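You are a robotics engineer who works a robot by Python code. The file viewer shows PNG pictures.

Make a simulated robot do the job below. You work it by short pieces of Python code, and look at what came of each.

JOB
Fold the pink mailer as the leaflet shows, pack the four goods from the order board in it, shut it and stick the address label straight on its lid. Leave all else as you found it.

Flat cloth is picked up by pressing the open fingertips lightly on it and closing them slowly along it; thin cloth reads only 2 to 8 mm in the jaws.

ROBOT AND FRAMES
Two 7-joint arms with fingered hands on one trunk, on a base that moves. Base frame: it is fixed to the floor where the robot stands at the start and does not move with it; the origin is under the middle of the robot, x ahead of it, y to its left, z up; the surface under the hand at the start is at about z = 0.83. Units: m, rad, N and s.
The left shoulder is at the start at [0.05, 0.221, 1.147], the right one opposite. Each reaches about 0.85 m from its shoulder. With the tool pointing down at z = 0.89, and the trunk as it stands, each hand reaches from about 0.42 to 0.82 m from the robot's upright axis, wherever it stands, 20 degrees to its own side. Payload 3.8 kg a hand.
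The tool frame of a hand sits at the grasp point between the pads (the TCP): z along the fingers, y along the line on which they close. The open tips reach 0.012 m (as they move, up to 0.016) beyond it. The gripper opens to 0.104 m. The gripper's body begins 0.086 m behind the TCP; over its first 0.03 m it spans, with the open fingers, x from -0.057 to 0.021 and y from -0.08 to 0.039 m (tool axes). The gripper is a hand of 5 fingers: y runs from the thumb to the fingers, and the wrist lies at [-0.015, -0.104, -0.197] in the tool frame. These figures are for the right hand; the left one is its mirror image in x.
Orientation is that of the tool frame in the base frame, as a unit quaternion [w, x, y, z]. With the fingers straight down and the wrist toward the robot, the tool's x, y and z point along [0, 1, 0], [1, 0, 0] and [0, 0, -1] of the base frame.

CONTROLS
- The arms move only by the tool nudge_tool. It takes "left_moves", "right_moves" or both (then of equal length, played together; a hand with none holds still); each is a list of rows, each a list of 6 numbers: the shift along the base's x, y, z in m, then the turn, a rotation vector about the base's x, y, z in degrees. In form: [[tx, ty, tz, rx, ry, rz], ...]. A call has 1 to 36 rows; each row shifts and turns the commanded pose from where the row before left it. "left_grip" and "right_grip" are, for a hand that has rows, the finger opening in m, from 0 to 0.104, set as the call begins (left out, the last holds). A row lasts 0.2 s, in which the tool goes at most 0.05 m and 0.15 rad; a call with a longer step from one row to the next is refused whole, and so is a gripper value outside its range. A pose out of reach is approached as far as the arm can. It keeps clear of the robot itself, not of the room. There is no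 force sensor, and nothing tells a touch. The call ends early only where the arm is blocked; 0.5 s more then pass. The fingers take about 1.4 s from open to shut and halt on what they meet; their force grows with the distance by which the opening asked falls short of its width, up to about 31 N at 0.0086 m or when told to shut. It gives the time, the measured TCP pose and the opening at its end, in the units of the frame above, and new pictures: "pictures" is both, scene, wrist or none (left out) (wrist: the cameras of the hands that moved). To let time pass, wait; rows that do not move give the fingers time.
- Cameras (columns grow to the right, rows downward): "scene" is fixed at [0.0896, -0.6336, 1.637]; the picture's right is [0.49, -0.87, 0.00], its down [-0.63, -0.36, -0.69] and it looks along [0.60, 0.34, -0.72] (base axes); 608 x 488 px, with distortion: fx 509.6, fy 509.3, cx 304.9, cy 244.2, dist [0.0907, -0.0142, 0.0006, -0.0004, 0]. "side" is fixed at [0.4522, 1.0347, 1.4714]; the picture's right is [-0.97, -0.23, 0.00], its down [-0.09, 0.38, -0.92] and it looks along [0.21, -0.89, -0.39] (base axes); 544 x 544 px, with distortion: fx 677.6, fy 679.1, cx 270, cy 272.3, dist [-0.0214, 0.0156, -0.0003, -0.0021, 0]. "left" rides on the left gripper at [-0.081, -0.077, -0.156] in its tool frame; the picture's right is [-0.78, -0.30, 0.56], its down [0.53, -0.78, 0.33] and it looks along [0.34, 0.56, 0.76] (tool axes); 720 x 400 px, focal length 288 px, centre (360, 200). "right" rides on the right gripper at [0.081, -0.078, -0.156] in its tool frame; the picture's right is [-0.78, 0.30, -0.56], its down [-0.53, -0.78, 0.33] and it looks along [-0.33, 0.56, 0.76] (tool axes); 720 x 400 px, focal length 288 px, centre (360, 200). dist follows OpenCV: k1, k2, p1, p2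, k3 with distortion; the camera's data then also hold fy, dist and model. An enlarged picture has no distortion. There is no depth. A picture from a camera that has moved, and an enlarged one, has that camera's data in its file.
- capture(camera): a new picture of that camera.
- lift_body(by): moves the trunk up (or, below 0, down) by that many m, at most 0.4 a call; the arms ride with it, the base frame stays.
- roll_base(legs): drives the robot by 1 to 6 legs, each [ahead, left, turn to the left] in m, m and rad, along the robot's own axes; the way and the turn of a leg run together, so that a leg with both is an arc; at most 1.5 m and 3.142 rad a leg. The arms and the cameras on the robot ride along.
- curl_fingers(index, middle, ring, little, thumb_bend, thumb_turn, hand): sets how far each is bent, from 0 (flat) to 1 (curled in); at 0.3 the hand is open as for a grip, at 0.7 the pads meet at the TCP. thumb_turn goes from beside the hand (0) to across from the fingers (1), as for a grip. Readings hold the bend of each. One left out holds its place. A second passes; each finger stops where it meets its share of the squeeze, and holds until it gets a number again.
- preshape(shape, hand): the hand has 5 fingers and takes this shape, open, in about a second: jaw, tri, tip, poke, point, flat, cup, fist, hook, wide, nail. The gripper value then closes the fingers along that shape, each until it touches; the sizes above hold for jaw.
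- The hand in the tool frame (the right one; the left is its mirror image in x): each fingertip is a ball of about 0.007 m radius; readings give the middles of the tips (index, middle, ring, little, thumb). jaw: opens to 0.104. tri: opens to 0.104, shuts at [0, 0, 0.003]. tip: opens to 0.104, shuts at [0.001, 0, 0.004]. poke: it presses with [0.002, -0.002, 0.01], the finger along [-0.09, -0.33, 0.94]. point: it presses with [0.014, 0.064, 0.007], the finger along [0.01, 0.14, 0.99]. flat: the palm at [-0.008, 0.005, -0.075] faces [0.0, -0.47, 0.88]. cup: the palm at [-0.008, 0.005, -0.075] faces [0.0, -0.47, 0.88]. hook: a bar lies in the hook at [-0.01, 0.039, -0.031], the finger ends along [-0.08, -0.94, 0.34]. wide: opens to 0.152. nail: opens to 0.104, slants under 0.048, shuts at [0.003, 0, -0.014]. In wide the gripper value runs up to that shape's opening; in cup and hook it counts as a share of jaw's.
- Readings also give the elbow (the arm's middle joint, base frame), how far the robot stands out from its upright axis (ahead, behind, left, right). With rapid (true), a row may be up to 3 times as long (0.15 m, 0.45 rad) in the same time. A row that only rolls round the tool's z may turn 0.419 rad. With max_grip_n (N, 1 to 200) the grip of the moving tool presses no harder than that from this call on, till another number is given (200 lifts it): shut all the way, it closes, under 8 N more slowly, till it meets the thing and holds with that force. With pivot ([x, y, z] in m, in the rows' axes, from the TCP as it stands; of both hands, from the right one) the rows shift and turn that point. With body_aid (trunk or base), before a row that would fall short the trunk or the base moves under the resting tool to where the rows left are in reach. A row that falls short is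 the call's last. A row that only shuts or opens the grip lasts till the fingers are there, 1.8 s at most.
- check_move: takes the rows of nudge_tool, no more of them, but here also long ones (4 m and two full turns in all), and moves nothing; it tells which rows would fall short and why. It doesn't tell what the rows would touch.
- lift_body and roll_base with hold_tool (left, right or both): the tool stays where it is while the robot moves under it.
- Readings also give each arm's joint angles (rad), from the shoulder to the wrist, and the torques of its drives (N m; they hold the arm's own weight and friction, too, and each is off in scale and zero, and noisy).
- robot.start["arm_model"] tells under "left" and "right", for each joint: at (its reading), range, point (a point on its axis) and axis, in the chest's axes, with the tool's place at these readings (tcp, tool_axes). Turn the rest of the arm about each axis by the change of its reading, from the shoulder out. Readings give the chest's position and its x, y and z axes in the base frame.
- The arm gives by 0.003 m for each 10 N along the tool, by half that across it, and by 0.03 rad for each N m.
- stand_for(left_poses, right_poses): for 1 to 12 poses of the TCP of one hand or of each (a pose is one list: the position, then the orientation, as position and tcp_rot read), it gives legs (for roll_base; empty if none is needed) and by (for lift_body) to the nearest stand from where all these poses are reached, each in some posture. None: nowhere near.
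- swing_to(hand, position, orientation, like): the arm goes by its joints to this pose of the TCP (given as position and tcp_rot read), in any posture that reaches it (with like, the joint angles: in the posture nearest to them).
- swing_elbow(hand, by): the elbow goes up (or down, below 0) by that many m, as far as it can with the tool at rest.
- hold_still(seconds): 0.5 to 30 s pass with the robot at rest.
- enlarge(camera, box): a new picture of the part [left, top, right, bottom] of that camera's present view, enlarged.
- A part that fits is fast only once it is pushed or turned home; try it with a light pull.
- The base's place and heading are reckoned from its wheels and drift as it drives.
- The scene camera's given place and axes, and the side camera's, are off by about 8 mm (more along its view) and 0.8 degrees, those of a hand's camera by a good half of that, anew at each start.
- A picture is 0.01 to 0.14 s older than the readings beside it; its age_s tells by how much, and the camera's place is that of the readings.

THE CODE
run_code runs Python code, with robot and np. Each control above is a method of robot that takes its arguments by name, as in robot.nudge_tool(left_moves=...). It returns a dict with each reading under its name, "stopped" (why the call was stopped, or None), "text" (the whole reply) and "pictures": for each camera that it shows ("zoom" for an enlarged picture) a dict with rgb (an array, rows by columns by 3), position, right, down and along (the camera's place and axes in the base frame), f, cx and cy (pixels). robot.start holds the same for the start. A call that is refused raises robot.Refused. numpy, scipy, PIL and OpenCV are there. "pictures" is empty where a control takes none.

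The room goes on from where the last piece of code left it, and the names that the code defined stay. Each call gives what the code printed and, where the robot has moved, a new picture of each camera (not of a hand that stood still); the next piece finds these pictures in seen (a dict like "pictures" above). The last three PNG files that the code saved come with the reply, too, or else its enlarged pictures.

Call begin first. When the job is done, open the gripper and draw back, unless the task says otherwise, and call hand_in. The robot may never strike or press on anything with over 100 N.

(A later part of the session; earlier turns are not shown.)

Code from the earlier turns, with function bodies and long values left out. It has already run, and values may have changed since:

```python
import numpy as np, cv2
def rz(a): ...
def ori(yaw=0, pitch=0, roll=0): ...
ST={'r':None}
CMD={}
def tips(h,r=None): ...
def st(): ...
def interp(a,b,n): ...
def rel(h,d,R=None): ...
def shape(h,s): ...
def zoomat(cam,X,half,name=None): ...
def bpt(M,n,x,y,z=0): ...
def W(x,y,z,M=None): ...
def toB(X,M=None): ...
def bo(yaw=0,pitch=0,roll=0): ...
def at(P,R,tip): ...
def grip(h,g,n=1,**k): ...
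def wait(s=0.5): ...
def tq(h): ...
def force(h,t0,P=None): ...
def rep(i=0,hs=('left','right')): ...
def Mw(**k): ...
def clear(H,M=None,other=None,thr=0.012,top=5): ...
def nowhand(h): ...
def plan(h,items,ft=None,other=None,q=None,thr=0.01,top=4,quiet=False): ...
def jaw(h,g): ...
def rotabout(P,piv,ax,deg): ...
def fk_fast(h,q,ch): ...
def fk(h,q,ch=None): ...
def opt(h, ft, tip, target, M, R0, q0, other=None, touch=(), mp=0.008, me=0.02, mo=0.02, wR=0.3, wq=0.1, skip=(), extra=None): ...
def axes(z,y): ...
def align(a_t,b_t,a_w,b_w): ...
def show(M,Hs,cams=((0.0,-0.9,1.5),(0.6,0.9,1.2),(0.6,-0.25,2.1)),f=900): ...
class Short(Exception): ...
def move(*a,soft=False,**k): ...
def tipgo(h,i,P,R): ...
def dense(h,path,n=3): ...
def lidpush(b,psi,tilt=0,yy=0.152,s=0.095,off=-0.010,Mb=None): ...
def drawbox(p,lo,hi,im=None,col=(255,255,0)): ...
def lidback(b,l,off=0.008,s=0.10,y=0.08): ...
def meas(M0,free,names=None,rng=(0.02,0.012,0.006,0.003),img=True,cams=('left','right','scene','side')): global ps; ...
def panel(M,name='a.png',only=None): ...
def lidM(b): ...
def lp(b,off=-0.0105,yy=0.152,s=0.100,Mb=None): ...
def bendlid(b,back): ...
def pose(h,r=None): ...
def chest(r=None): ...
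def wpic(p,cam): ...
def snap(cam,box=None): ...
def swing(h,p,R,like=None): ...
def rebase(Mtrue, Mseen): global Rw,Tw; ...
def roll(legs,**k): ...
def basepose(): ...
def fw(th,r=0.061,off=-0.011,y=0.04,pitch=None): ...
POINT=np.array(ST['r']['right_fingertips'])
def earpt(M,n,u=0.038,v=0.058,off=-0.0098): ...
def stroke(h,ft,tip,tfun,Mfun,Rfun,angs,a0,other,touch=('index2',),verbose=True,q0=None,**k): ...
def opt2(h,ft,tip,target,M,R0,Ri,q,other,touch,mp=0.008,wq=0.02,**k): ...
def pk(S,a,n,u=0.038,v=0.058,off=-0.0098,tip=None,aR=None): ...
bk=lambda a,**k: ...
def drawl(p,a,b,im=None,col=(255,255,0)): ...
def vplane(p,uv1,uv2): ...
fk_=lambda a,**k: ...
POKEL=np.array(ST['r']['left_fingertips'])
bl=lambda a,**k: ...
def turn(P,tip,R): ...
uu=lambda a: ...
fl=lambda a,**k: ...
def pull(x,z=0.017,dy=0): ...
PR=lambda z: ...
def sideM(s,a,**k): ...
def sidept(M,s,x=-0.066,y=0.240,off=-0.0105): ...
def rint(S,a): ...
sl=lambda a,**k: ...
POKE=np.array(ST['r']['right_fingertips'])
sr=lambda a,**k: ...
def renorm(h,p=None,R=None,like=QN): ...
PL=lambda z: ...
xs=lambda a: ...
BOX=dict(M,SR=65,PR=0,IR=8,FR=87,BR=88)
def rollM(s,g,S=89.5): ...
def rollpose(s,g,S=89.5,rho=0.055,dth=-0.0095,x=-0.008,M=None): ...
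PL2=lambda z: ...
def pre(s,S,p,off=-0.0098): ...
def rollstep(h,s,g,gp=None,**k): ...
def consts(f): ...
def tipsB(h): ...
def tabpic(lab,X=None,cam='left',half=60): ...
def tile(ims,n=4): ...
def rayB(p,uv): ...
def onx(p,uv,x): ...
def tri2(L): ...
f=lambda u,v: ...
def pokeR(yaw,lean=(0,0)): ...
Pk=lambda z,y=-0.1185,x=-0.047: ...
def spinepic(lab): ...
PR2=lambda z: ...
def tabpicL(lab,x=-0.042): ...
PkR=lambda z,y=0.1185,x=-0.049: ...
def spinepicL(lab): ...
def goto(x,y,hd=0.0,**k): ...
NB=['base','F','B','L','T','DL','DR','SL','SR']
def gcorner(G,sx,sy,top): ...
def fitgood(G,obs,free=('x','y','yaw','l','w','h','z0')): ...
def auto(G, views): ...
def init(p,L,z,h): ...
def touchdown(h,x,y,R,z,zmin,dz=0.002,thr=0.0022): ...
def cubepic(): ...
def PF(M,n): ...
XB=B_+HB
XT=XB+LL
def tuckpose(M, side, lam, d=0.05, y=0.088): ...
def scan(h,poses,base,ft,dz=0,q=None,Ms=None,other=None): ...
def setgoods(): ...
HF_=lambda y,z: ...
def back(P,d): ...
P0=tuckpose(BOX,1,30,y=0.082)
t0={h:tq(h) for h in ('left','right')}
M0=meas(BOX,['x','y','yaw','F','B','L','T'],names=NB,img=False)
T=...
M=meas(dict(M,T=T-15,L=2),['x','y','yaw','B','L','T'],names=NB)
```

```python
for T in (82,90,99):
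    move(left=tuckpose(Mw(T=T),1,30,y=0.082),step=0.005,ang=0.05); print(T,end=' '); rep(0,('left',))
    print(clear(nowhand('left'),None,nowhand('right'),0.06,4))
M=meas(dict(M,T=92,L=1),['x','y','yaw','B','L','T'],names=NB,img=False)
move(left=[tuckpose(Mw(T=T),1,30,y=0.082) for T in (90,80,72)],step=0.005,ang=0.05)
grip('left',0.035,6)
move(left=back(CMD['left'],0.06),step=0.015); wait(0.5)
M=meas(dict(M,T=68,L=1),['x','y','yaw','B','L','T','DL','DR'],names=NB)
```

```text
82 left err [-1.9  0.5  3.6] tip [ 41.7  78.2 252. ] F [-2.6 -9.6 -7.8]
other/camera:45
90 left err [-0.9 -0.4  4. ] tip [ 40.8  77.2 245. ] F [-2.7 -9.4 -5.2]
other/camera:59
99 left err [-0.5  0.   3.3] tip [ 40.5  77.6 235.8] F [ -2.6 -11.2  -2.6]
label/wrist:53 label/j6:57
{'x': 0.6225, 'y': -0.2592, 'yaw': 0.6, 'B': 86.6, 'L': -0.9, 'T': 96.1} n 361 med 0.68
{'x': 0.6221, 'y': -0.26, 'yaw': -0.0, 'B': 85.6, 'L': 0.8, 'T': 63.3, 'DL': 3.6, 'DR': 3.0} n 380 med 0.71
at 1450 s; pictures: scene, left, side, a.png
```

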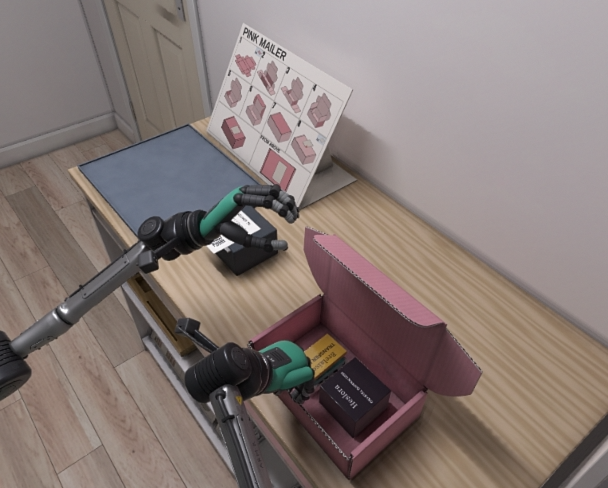

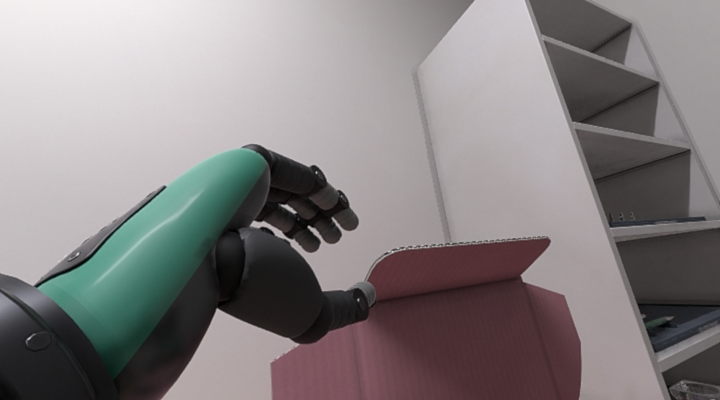

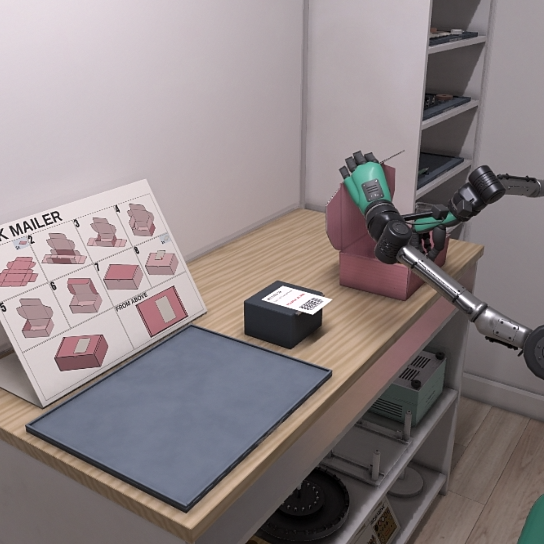

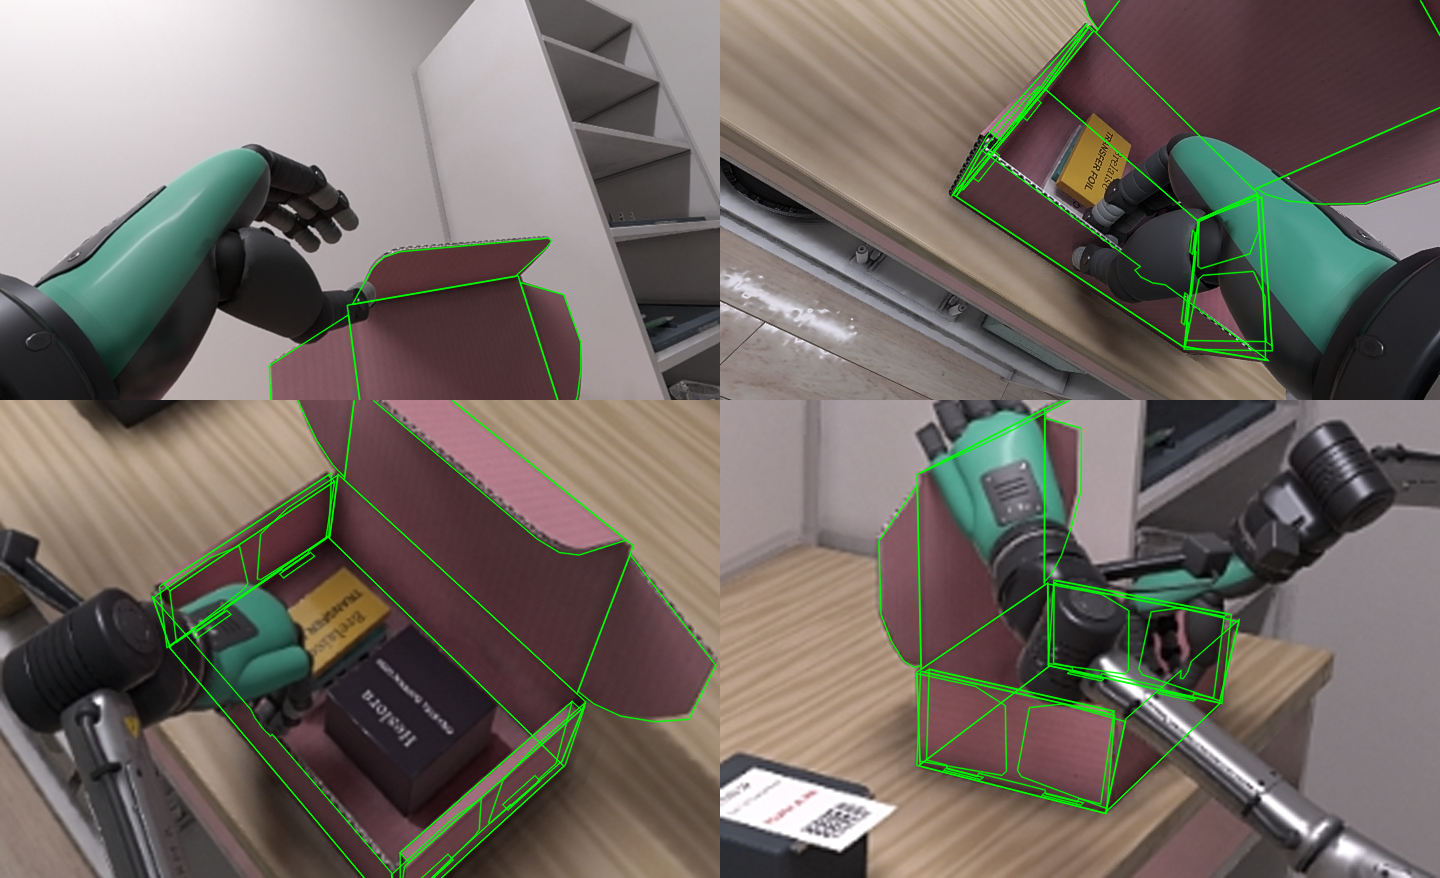

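```python
BOX.update(x=0.6225,y=-0.2595,yaw=0.4,F=84,B=86.2,L=0,T=63,DL=3,DR=2); setgoods()
def dustpose(side,D,u=0.072,v=0.052,off=-0.0098,f=(-0.25,-0.85,-0.45),M=None):
    n='DL' if side>0 else 'DR'; Mq=dict(M or BOX); Mq[n]=D
    fd=np.array([0.09*side,-0.33,0.94]); R=rz(BOX['yaw'])@align(fd,(0,1,0),np.array(f)*[1,side,1],(1,0,0))
    return at(bpt(Mq,n,XB+u,side*(0.1148+v),off),R,POKEL[0] if side>0 else POKE[0]),Mq
Pd,_=dustpose(1,-12)
Pd0=(Pd[0]+[0.0,0.06,0.02],Pd[1])
Pm=(CMD['left'][0]+[-0.03,0.06,0.0],CMD['left'][1])
its=[('a%d'%i,P,BOX) for i,P in enumerate([Pm]+interp(Pm,Pd0,4))]+[('in',Pd,BOX)]+[('D%d'%D,)+dustpose(1,D) for D in (0,20,40,60,80,100,130)]
o=plan('left',its,ft=POKEL,thr=0.03,top=5,other=nowhand('right'))
```

```text
a0 e0 j5:0.63 elb [0.17 0.11 0.92] 
a1 e0 j5:0.68 elb [0.18 0.14 0.95] 
a2 e0 j5:0.76 elb [0.2  0.16 0.98] 
a3 e0 j5:0.84 elb [0.24 0.15 1.01] DL/index2:27
a4 e0 j4:0.82 elb [0.28 0.12 1.04] 
in e0 j4:0.93 elb [0.28 0.11 1.02] DL/thumb2:-7 DL/index2:13 DL/middle2:22 DL/ring1:28
D0 e0 j5:0.96 elb [0.27 0.12 1.02] DL/index2:0 DL/thumb2:5 DL/middle2:15 DL/ring1:25
D20 e0 j5:0.97 elb [0.25 0.14 1.01] DL/index2:0 DL/thumb1:4 DL/middle2:21
D40 e0 j5:0.99 elb [0.24 0.15 1.01] DL/index2:0 DL/thumb1:6 DL/middle2:28
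D60 e0 j5:1.02 elb [0.23 0.16 1.01] DL/index2:0 DL/thumb2:12
D80 e0 j4:1.06 elb [0.23 0.16 1.01] DL/index2:0 DL/thumb2:18
D100 e0 j4:1.02 elb [0.23 0.16 1.01] DL/index2:0 DL/thumb1:25
D130 e0 j4:1.04 elb [0.24 0.15 1.01] DL/index2:0 DL/middle0:12 L/middle0:14 DL/ring1:23 L/ring1:25
at 1450 s; pictures: none, as the robot has not moved
```

```python
FD=(-0.45,-0.82,-0.35)
Pd,_=dustpose(1,-10,f=FD,v=0.055)
Pd0=(Pd[0]+[0.005,0.07,0.02],Pd[1])
its=[('a%d'%i,P,BOX) for i,P in enumerate([Pm]+interp(Pm,Pd0,5)+interp(Pd0,Pd,3))]+[('D%d'%D,)+dustpose(1,D,f=FD,v=0.055) for D in (0,20,40,60,80,100)]
o=plan('left',its,ft=POKEL,thr=0.04,top=5,other=nowhand('right'))
```

```text
a0 e0 j5:0.63 elb [0.17 0.11 0.92] 
a1 e0 j5:0.66 elb [0.18 0.14 0.94] 
a2 e0 j5:0.70 elb [0.21 0.15 0.97] 
a3 e0 j5:0.75 elb [0.24 0.14 1.  ] DL/index2:39
a4 e0 j4:0.75 elb [0.28 0.12 1.04] DL/index2:38
a5 e15 j4:0.16 elb [0.33 0.06 1.1 ] 
a6 e9 j4:0.16 elb [0.33 0.05 1.1 ] DL/index2:30
a7 e5 j4:0.16 elb [0.33 0.04 1.09] DL/index2:16 DL/thumb2:25
a8 e0 j4:0.16 elb [0.33 0.04 1.09] DL/thumb2:2 DL/index2:12 DL/middle2:29 DL/ring1:35
D0 e0 j4:0.48 elb [0.31 0.07 1.05] DL/index2:0 DL/thumb2:6 DL/middle2:21 DL/ring2:30
D20 e0 j4:0.74 elb [0.29 0.09 1.03] DL/index2:0 DL/thumb2:8 DL/middle2:26 DL/ring2:35
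D40 e0 j5:0.87 elb [0.27 0.11 1.01] DL/index2:0 DL/thumb2:12 DL/middle2:32
D60 e0 j5:0.88 elb [0.26 0.12 1.01] DL/index2:0 DL/thumb2:18 DL/middle2:36
D80 e0 j5:0.90 elb [0.25 0.13 1.  ] DL/index2:0 DL/thumb1:24 DL/middle1:37
D100 e0 j5:0.93 elb [0.25 0.12 1.  ] DL/index2:0 DL/thumb2:29 DL/middle0:29 L/middle0:31 DL/ring1:39
at 1450 s; pictures: none, as the robot has not moved
```

```python
print(POINT)
POINTL=np.array(POINT)*[-1,1,1] if POINT[0][0]>0 else np.array(POINT); POINTR=POINTL*[-1,1,1]
def dustpose(side,D,u=0.068,v=0.053,off=-0.0098,f=(-0.1,-0.9,-0.4),M=None):
    n='DL' if side>0 else 'DR'; Mq=dict(M or BOX); Mq[n]=D
    fd=np.array([-0.01*side,0.14,0.99]); R=rz(BOX['yaw'])@align(fd,(0,1,0),np.array(f)*[1,side,1],(1,0,0))
    return at(bpt(Mq,n,XB+u,side*(0.1148+v),off),R,POINTL[0] if side>0 else POINTR[0]),Mq
Pd,_=dustpose(1,-10)
Pd0=(Pd[0]+[0.0,0.055,0.03],Pd[1])
its=[('a%d'%i,P,BOX) for i,P in enumerate([Pm]+interp(Pm,Pd0,4)+interp(Pd0,Pd,2))]+[('D%d'%D,)+dustpose(1,D) for D in (0,20,40,60,80,100,130)]
o=plan('left',its,ft=POINTL,thr=0.04,top=5,other=nowhand('right'))
```

```text
[[ 0.014   0.0625  0.    ]
 [-0.0101 -0.0065 -0.0575]
 [-0.025  -0.01   -0.063 ]
 [-0.0363 -0.0102 -0.0668]
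 [ 0.0179  0.0309 -0.0273]]
a0 e0 j5:0.63 elb [0.17 0.11 0.92] 
a1 e0 j5:0.68 elb [0.18 0.15 0.96] 
a2 e0 j5:0.75 elb [0.2  0.17 0.99] 
a3 e0 j5:0.82 elb [0.24 0.16 1.02] DL/index2:28
a4 e0 j4:0.67 elb [0.29 0.12 1.06] DL/index2:33
a5 e0 j6:0.75 elb [0.29 0.12 1.04] DL/index2:14 DL/thumb2:29
a6 e0 j6:0.82 elb [0.28 0.11 1.03] DL/thumb2:2 DL/index2:10 DL/middle1:23 DL/ring0:38
D0 e0 j6:0.83 elb [0.27 0.12 1.03] DL/index2:-3 DL/thumb2:12 DL/middle0:27
D20 e0 j6:0.87 elb [0.26 0.14 1.02] DL/index2:0 DL/thumb2:12 DL/middle1:30
D40 e0 j5:0.88 elb [0.24 0.15 1.01] DL/index2:0 DL/thumb2:15 DL/middle1:35
D60 e0 j5:0.89 elb [0.23 0.16 1.01] DL/index2:0 DL/thumb2:20
D80 e0 j5:0.90 elb [0.22 0.16 1.01] DL/index2:0 DL/thumb2:27
D100 e0 j5:0.93 elb [0.22 0.16 1.01] DL/index2:0 DL/thumb2:33
D130 e0 j5:0.98 elb [0.24 0.15 1.  ] DL/index2:0 DL/thumb2:38 L/index2:40
at 1450 s; pictures: none, as the robot has not moved
```

```python
move(left=Pm,step=0.03); shape('left','point'); wait(1.0); print(ST['r']['left_fingertips'])
Pd,_=dustpose(1,3,off=-0.018,v=0.055)
Pd0=(Pd[0]+[0.0,0.055,0.03],Pd[1])
Pm2=(np.array([0.58,-0.03,1.06]),rint(Pm[1],Pd0[1],0.6) if False else interp(Pm,Pd0,5)[2][1])
o=plan('left',[('a%d'%i,P,BOX) for i,P in enumerate(interp(Pm,Pd0,6)+[Pd])],thr=0.04,top=3,other=nowhand('right'))
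move(left=[Pd0,Pd],step=0.02); wait(0.5)
print(tipsB('left')[0],toB(bpt(BOX,'DL',XB+0.068,0.1148+0.055,-0.018)))
p=zoomat('left',tips('left')[0],150,'a.png'); p=zoomat('side',tips('left')[0],70,'b.png'); st()
```

```text
[[-0.013, 0.0634, -0.0002], [0.009, -0.0066, -0.0581], [0.0247, -0.0085, -0.0627], [0.0376, -0.0094, -0.0674], [-0.0177, 0.0315, -0.0269]]
a0 e0 j5:0.65 elb [0.17 0.14 0.94] 
a1 e0 j5:0.68 elb [0.18 0.17 0.97] 
a2 e0 j5:0.72 elb [0.2  0.17 0.99] 
a3 e0 j5:0.77 elb [0.22 0.17 1.01] DL/index2:39
a4 e0 j5:0.81 elb [0.25 0.16 1.03] DL/index2:30
a5 e0 j6:0.69 elb [0.29 0.13 1.06] DL/index2:37
a6 e0 j6:0.82 elb [0.28 0.12 1.03] DL/index2:8 DL/thumb2:8 DL/middle1:28
[103.2, 172.5, 142.5] [0.1032 0.1707 0.1442]
left p [ 0.663  -0.0678  0.969 ] err [-0.7  1.3 -1.5] [-0.  -0.2  0.3] gap 0.0959 q [1.182, 0.639, -0.74, 0.881, 2.044, -1.152, 0.089] elb [0.28 0.12 1.04]
right p [ 0.5376 -0.2255  0.8895] err [0.2 0.4 1.5] [-0.1 -0.1  0.1] gap 0.0 q [1.225, 0.344, -1.23, 1.758, 0.508, -1.531, 1.148] elb [ 0.31 -0.55  1.02]
t 1457.6 chest [ 0.015 -0.258  1.15 ] base [-0.0852, -0.2475, -0.35]
at 1458 s; pictures: scene, left, side, a.png, b.png
```

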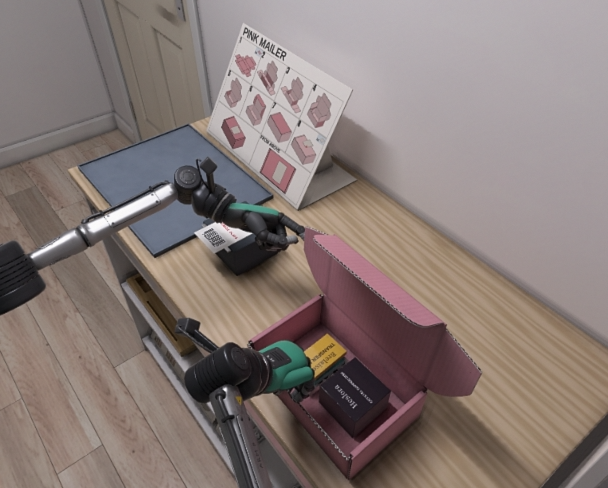

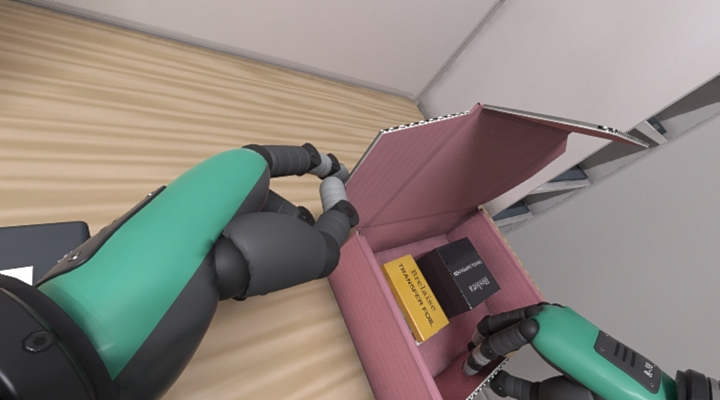

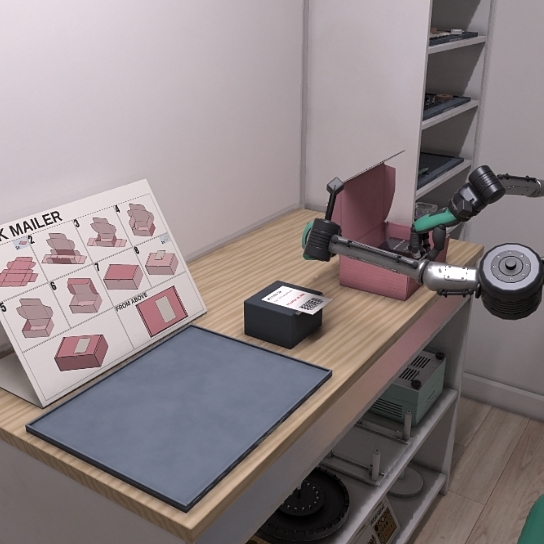

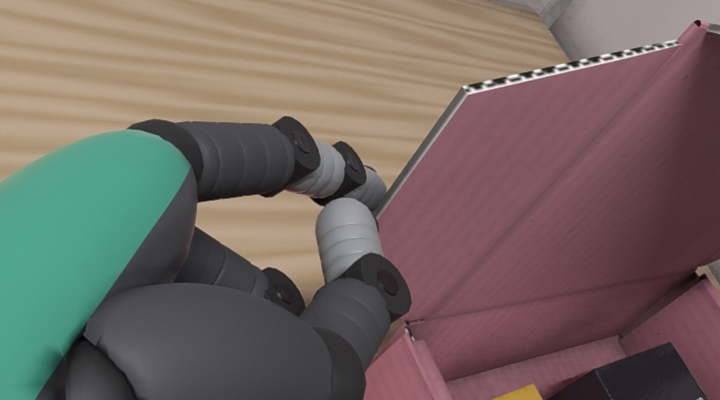

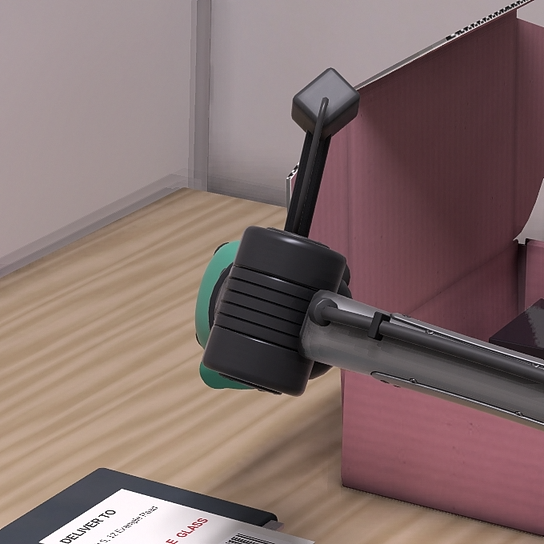

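```python
t0={h:tq(h) for h in ('left','right')}
move(left=[dustpose(1,D,u=0.072)[0] for D in (5,15,25,35,45)],step=0.006); rep(0,('left',))
M=meas(dict(BOX,DL=35,L=8),['x','y','yaw','B','L','DL'],names=NB,img=False)
move(left=[dustpose(1,D,u=0.072)[0] for D in (55,65,75)],step=0.006); rep(0,('left',))
M=meas(dict(M,DL=72,L=4),['x','y','yaw','B','L','DL'],names=NB)
```

```text
left err [ 1.1  1.  -0.7] tip [ 59.8 161.  150.3] F [-2.4  0.6  0.5]
{'x': 0.6199, 'y': -0.2595, 'yaw': -0.6, 'B': 90.7, 'L': 6.5, 'DL': 20.6} n 393 med 0.77
left err [1.5 1.3 0.5] tip [ 42.1 139.7 152.6] F [-2.6  0.7  1.1]
{'x': 0.6202, 'y': -0.2621, 'yaw': -1.4, 'B': 91.5, 'L': 5.0, 'DL': 53.9} n 407 med 0.9
at 1462 s; pictures: scene, left, side, a.png
```

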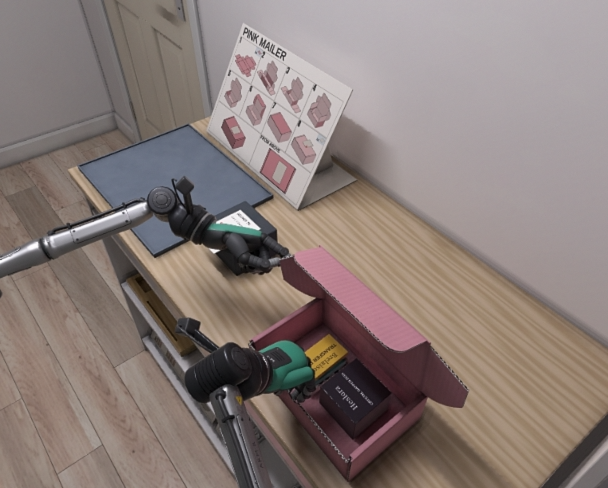

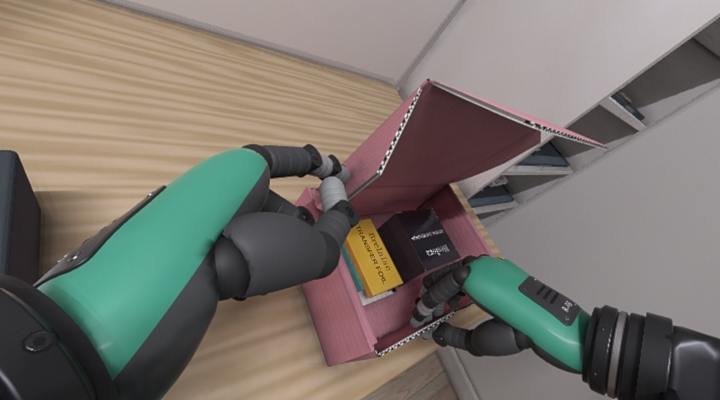

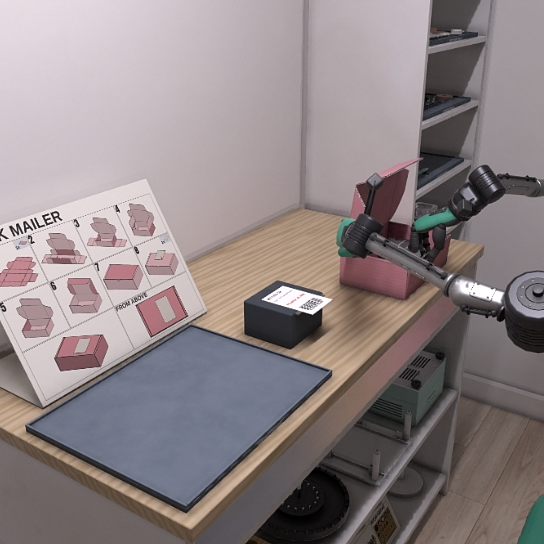

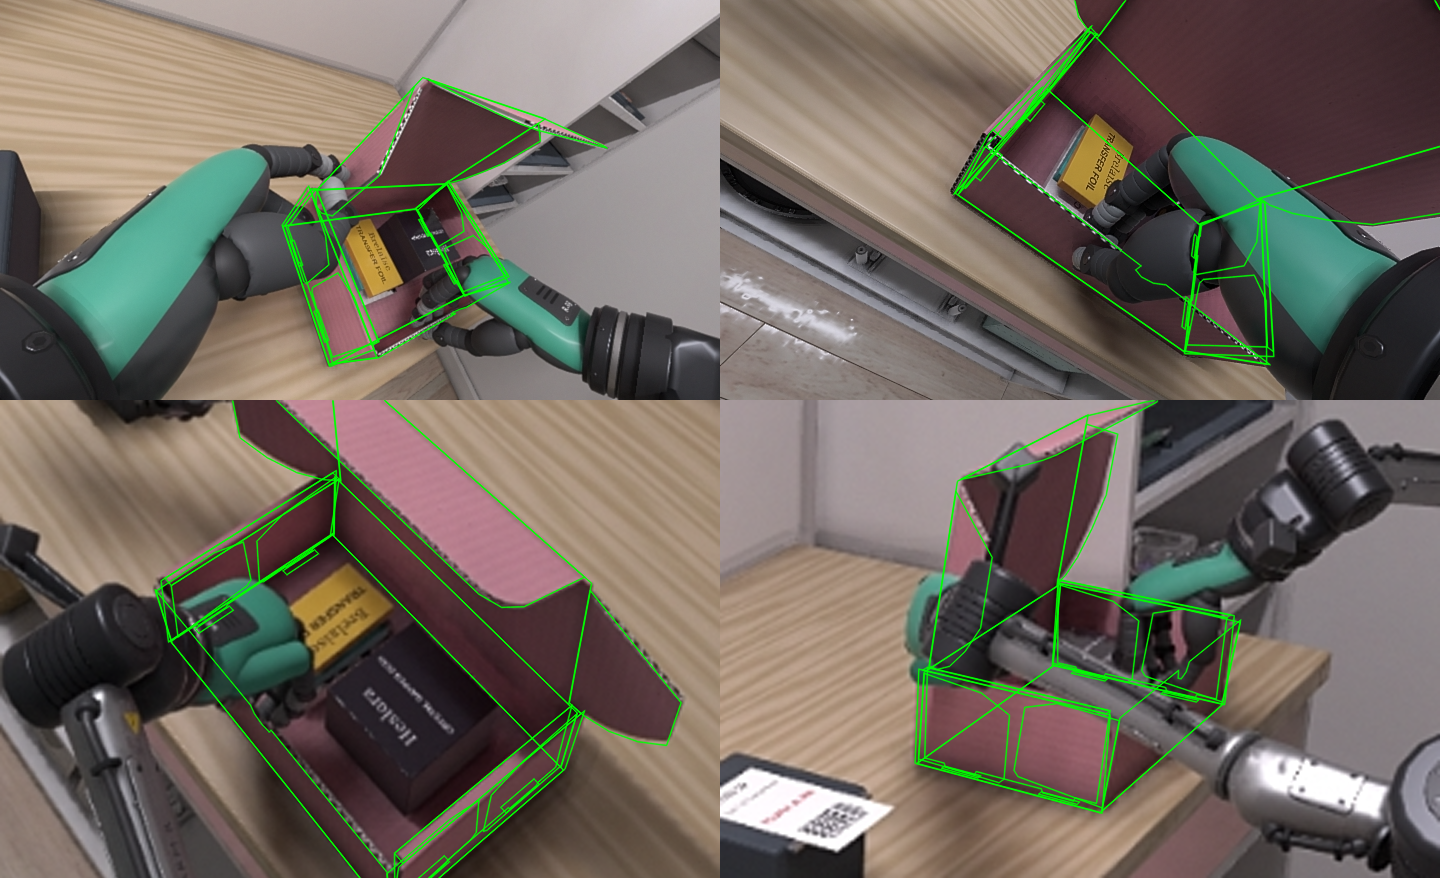

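```python
for D in (75,95):
    Mc=dict(M); 
    move(left=[dustpose(1,d,u=0.078,v=0.056,M=Mc)[0] for d in (D-10,D)],step=0.005); rep(0,('left',))
    M=meas(dict(M,DL=D-8),['x','y','yaw','B','L','DL'],names=NB,img=(D==95))
```

```text
left err [1.4 1.  0.6] tip [ 20.9 137.  150.2] F [-3.5  3.2  0.7]
{'x': 0.6193, 'y': -0.2599, 'yaw': -0.4, 'B': 92.4, 'L': 6.8, 'DL': 69.8} n 402 med 0.79
left err [ 0.3 -0.9  0.5] tip [  3.2 120.2 145.4] F [-0.5  2.4 -0.5]
{'x': 0.6199, 'y': -0.2607, 'yaw': -0.8, 'B': 92.3, 'L': 3.8, 'DL': 92.5} n 388 med 0.94
at 1465 s; pictures: scene, left, side, a.png
```

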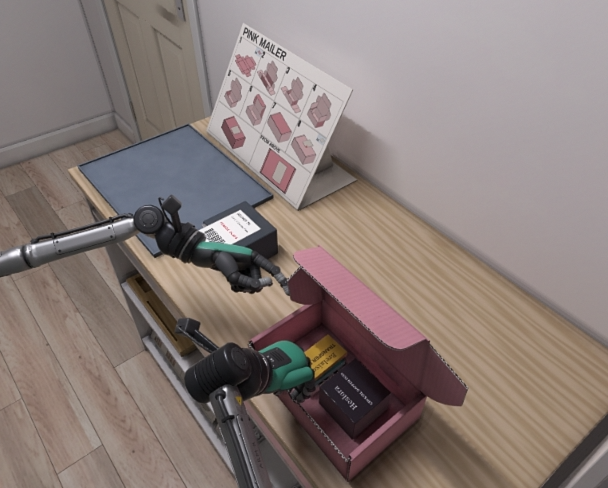

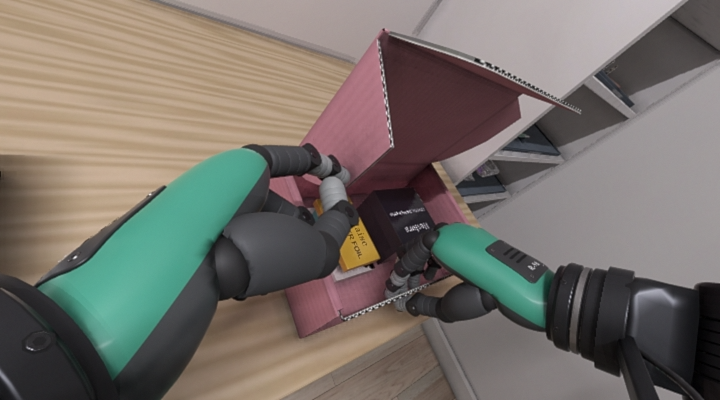

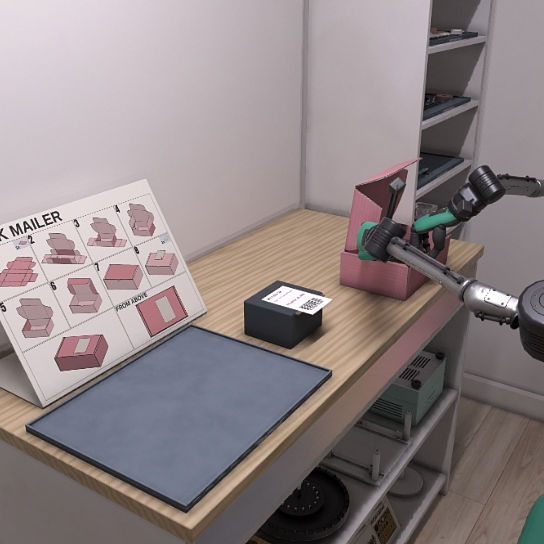

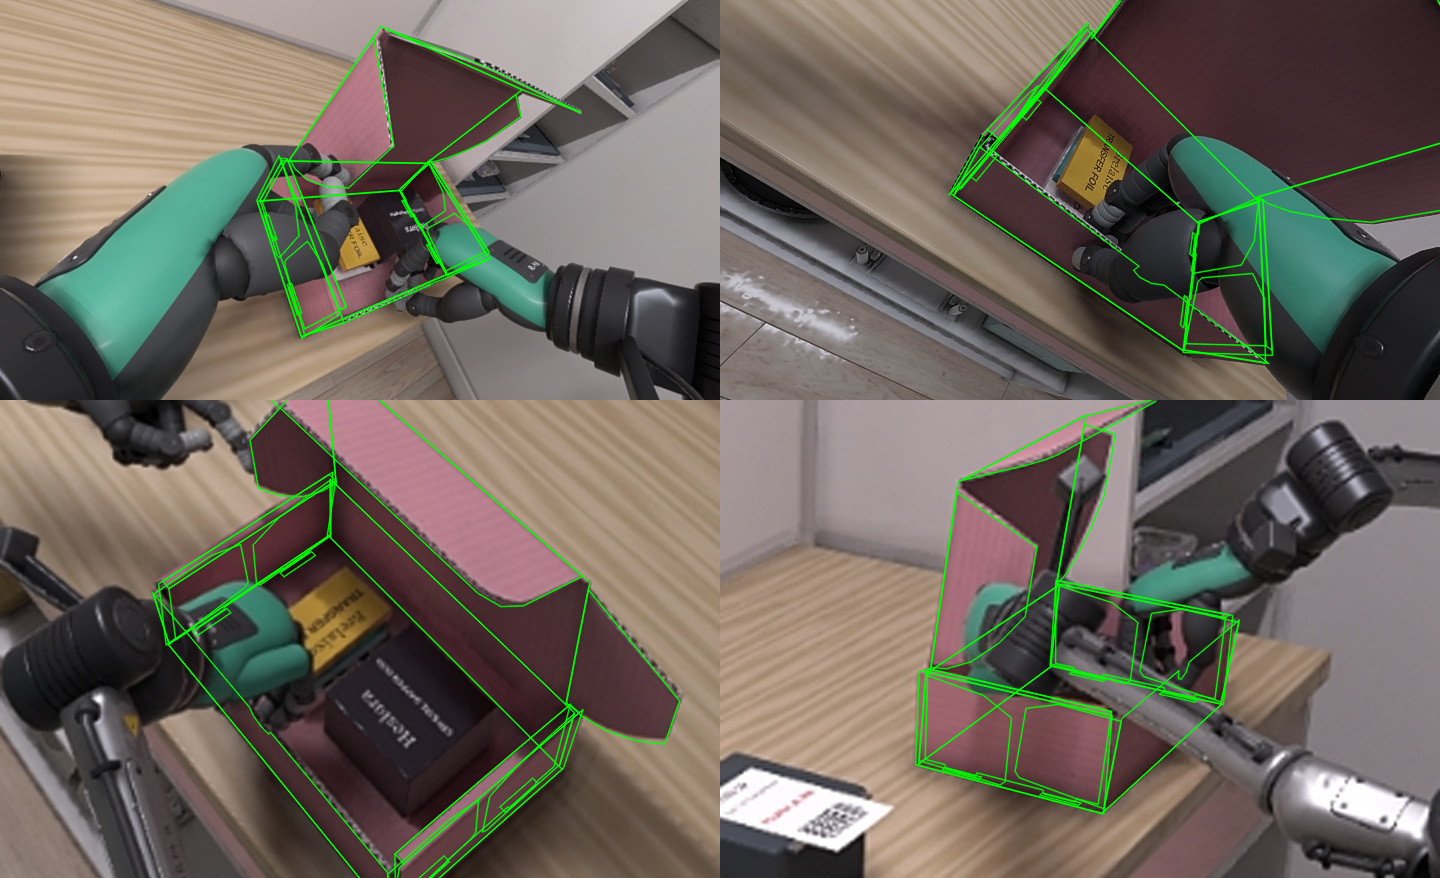

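```python
for D,dB in ((110,-2),(126,-2)):
    Mc=dict(M); Mc['L']=M['L']+dB
    move(left=[dustpose(1,d,u=0.08,v=0.053,M=Mc)[0] for d in (D-8,D)],step=0.005); rep(0,('left',))
    M=meas(dict(M,DL=D-4),['x','y','yaw','B','L','DL'],names=NB,img=(D==126))
print(clear(nowhand('left'),M,nowhand('right'),0.04,6))
```

```text
left err [ 0.7  0.4 -0.3] tip [ 17.4 104.4 153.5] F [ 2.2  1.3 -0.7]
{'x': 0.6206, 'y': -0.2604, 'yaw': -0.9, 'B': 91.9, 'L': -3.2, 'DL': 106.4} n 406 med 0.75
left err [-0.1  0.4 -0.6] tip [ 34.3  90.8 159.8] F [2.5 0.2 0.3]
{'x': 0.6204, 'y': -0.2622, 'yaw': -1.4, 'B': 91.2, 'L': -8.3, 'DL': 124.1} n 375 med 0.84
DL/index2:4
at 1468 s; pictures: scene, left, side, a.png
```

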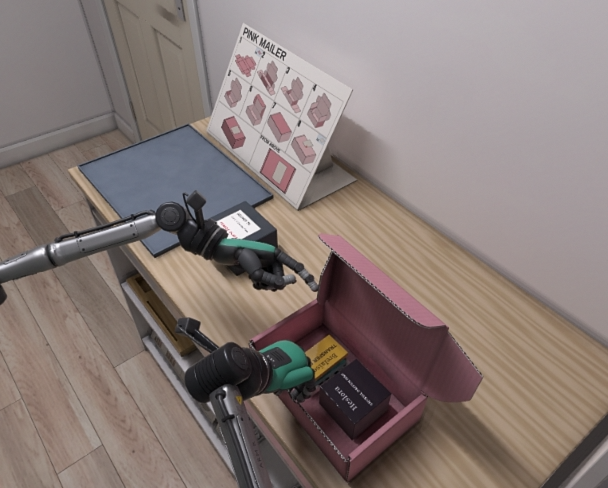

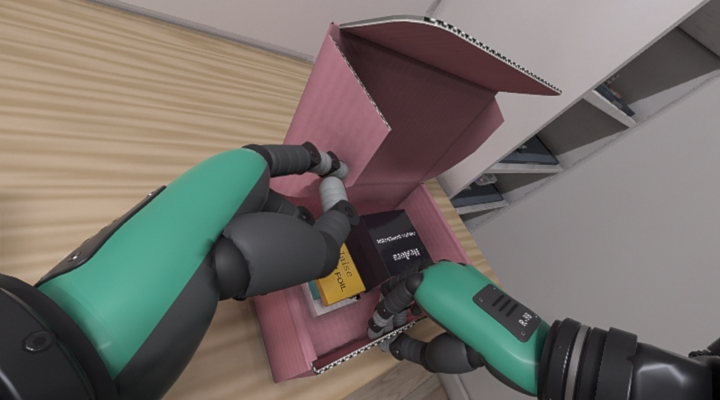

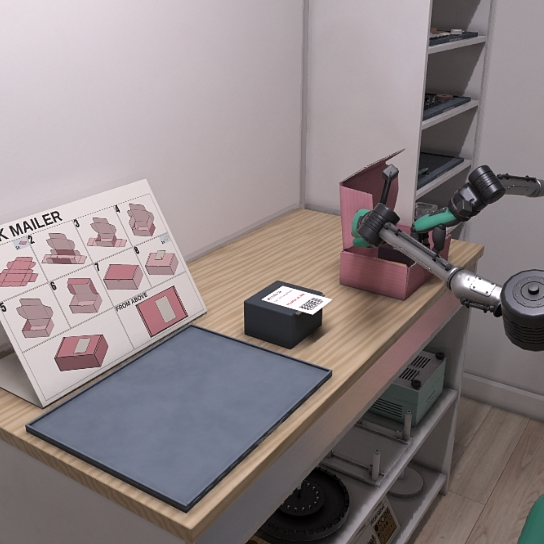

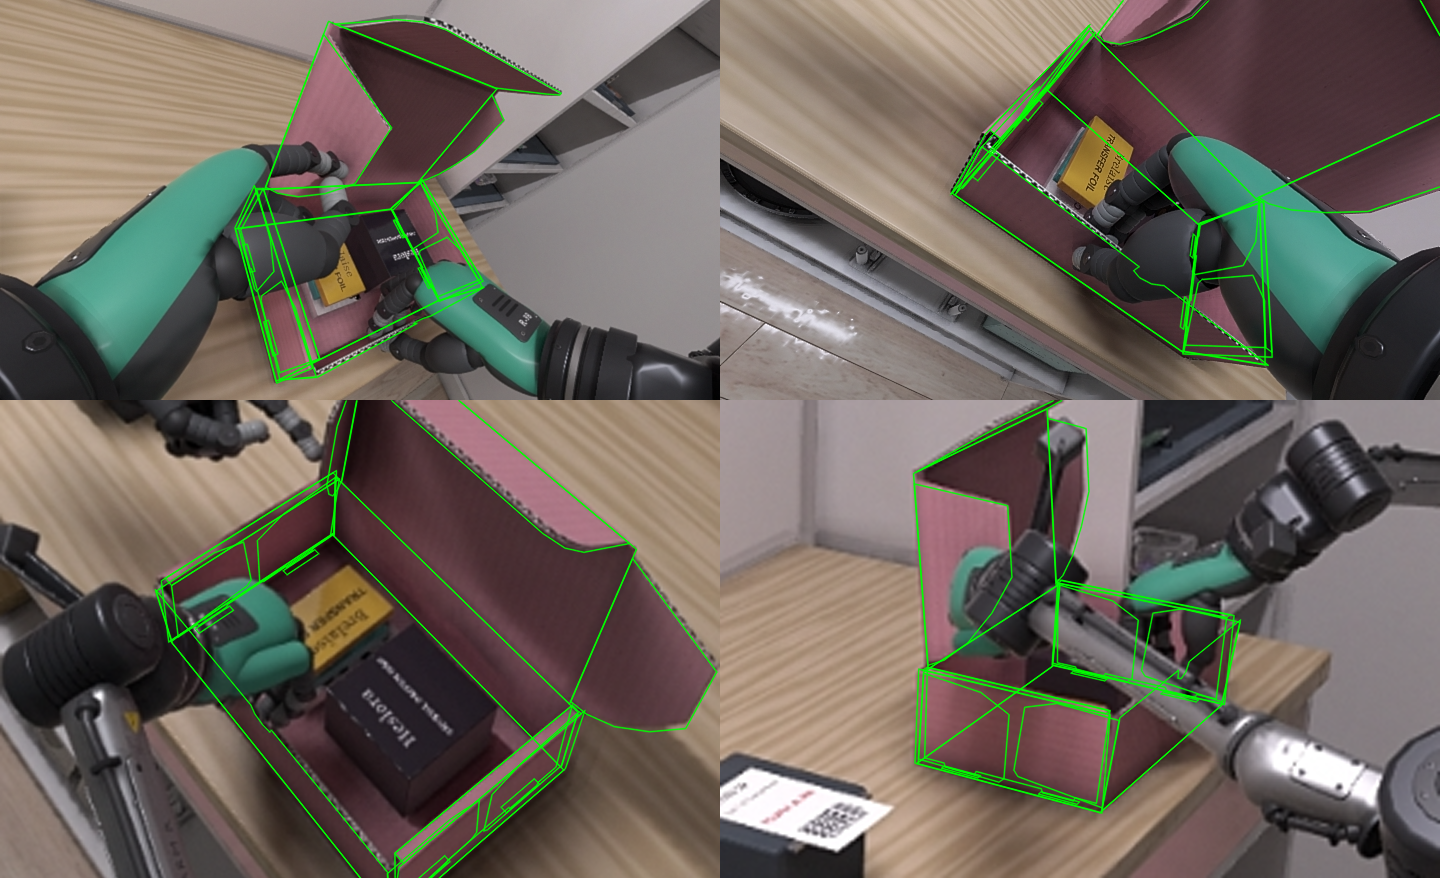

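```python
wait(10); Mpress=dict(M); Ppress=CMD['left']
Mc=dict(M,L=-3)
move(left=[dustpose(1,d,u=0.08,v=0.053,M=Mc)[0] for d in (110,95,80)],step=0.005)
move(left=rel('left',(-0.005,0.03,0.01)),step=0.01); wait(2)
M=meas(dict(M,DL=95,L=-3),['x','y','yaw','B','L','DL','T'],names=NB)
```

```text
{'x': 0.6198, 'y': -0.2609, 'yaw': -1.4, 'B': 89.1, 'L': -1.4, 'DL': 96.3, 'T': 61.6} n 399 med 0.65
at 1484 s; pictures: scene, left, side, a.png
```

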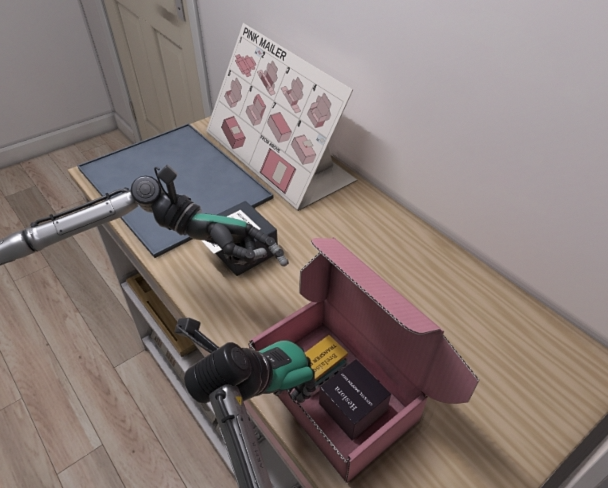

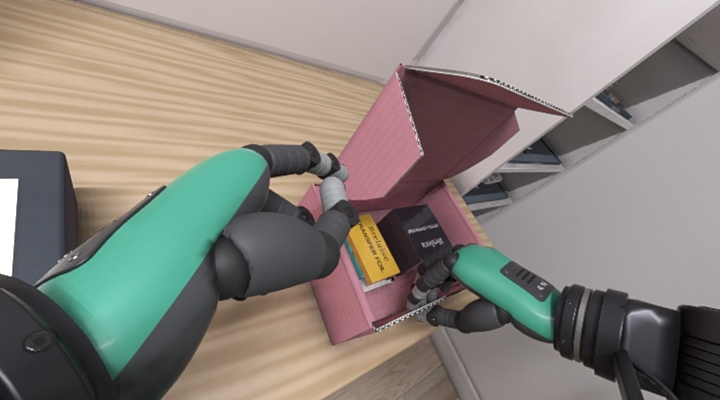

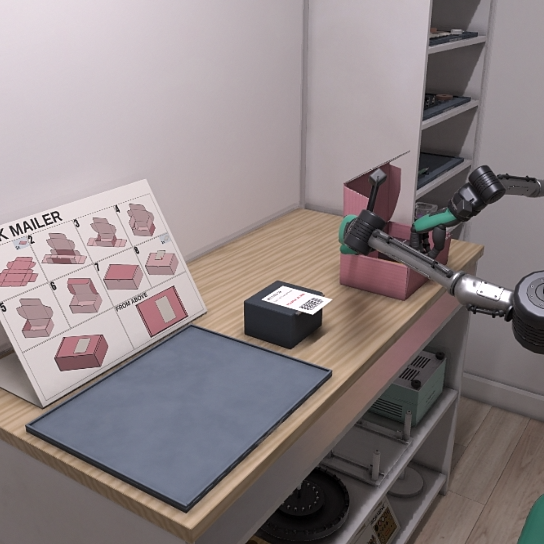

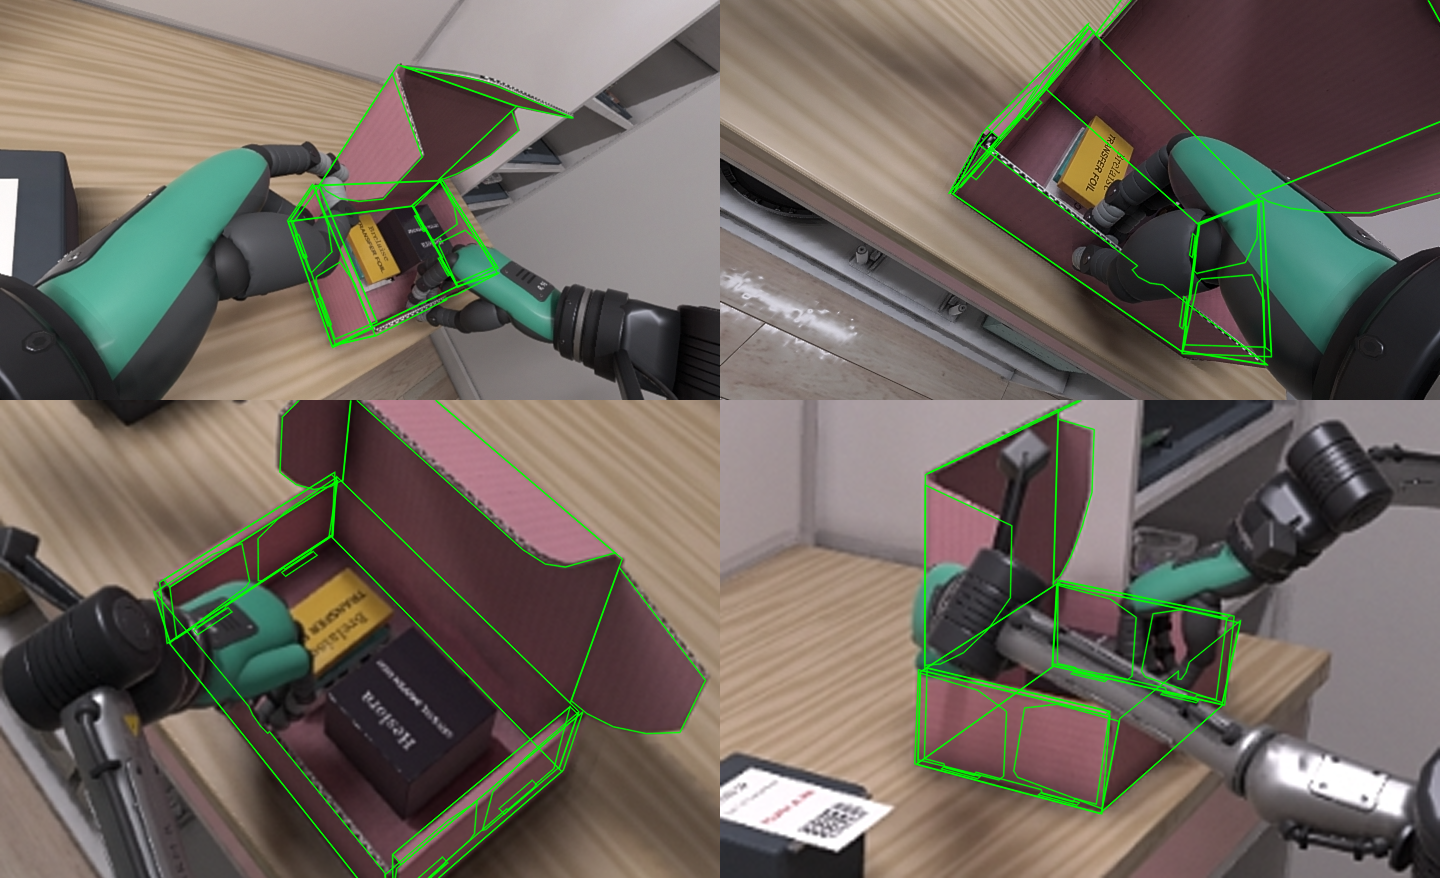

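```python
BOX.update({k:M[k] for k in ('x','y','yaw','B','L','DL','T')}); setgoods()
grip('right',0.028,5)
move(right=rel('right',(-0.004,0,0.075)),step=0.015)
move(left=((0.54,-0.02,1.02),ori(-45,15)),right=((0.53,-0.48,1.02),ori(55,25)),step=0.03); 
shape('left','jaw'); grip('left',0.026,4); shape('right','point'); wait(1)
M=meas(BOX,['x','y','yaw','F','B','L','DL','T','DR'],names=NB)
BOX.update({k:M[k] for k in ('x','y','yaw','B','L','DL','T','DR')}); setgoods()
HL_=lambda y,z:(W(-0.0795-min(z,0.078)/np.tan(np.radians(BOX['F'])),y,z),bo(-2,2))
o=plan('left',[(str(i),P,BOX) for i,P in enumerate(interp(CMD['left'],HL_(-0.035,0.125),3)+[HL_(-0.035,0.055)])],thr=0.02,top=6,other=nowhand('right')); HLh=o[-1][1]
Pd,_=dustpose(-1,BOX['DR'],off=-0.018,v=0.055); Pd0=(Pd[0]+[0.0,-0.055,0.03],Pd[1])
its=[('a%d'%i,P,BOX) for i,P in enumerate(interp(CMD['right'],Pd0,5)+[Pd])]+[('D%d'%D,)+dustpose(-1,D) for D in (20,60,100,130)]
o=plan('right',its,thr=0.04,top=5,other=HLh)
```

```text
{'x': 0.6196, 'y': -0.2618, 'yaw': -1.6, 'F': 83.6, 'B': 91.5, 'L': -5.4, 'DL': 95.0, 'T': 64.7, 'DR': 3.3} n 536 med 0.75
0 e0 j4:0.47 elb [0.21 0.2  1.06] 
1 e0 j4:0.50 elb [0.28 0.12 1.04] 
2 e0 j6:0.31 elb [0.32 0.02 1.04] 
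3 e0 j6:0.44 elb [0.31 0.03 1.01] gcube/middle2:10 F/index2:11 F/thumb2:12 F/middle2:12 F/ring2:14 gcube/ring1:14
a0 e0 j5:0.82 elb [ 0.17 -0.74  1.08] 
a1 e0 j5:0.79 elb [ 0.19 -0.72  1.07] 
a2 e0 j5:0.76 elb [ 0.22 -0.71  1.06] DR/index2:38
a3 e0 j5:0.73 elb [ 0.24 -0.69  1.06] shelf/ring0:17 shelf/palm:18 shelf/little0:19 DR/index2:23 shelf/middle0:23
a4 e0 j5:0.70 elb [ 0.26 -0.66  1.06] shelf/ring0:-5 shelf/middle0:-4 shelf/palm:0 shelf/index0:2 shelf/little0:3
a5 e0 j5:0.72 elb [ 0.26 -0.66  1.04] DR/index2:7 DR/thumb2:9 shelf/palm:28 DR/middle1:29 shelf/little0:31
D20 e0 j5:0.70 elb [ 0.24 -0.68  1.04] DR/index2:1 DR/thumb2:12 DR/middle0:30
D60 e0 j5:0.70 elb [ 0.21 -0.7   1.04] DR/index2:0 DR/thumb2:21
D100 e0 j5:0.75 elb [ 0.21 -0.7   1.04] DR/index2:-1 DR/thumb2:33
D130 e0 j5:0.80 elb [ 0.22 -0.69  1.03] DR/index2:-1 DR/thumb2:38 L/index2:39
at 1497 s; pictures: scene, right, left, side, a.png
```

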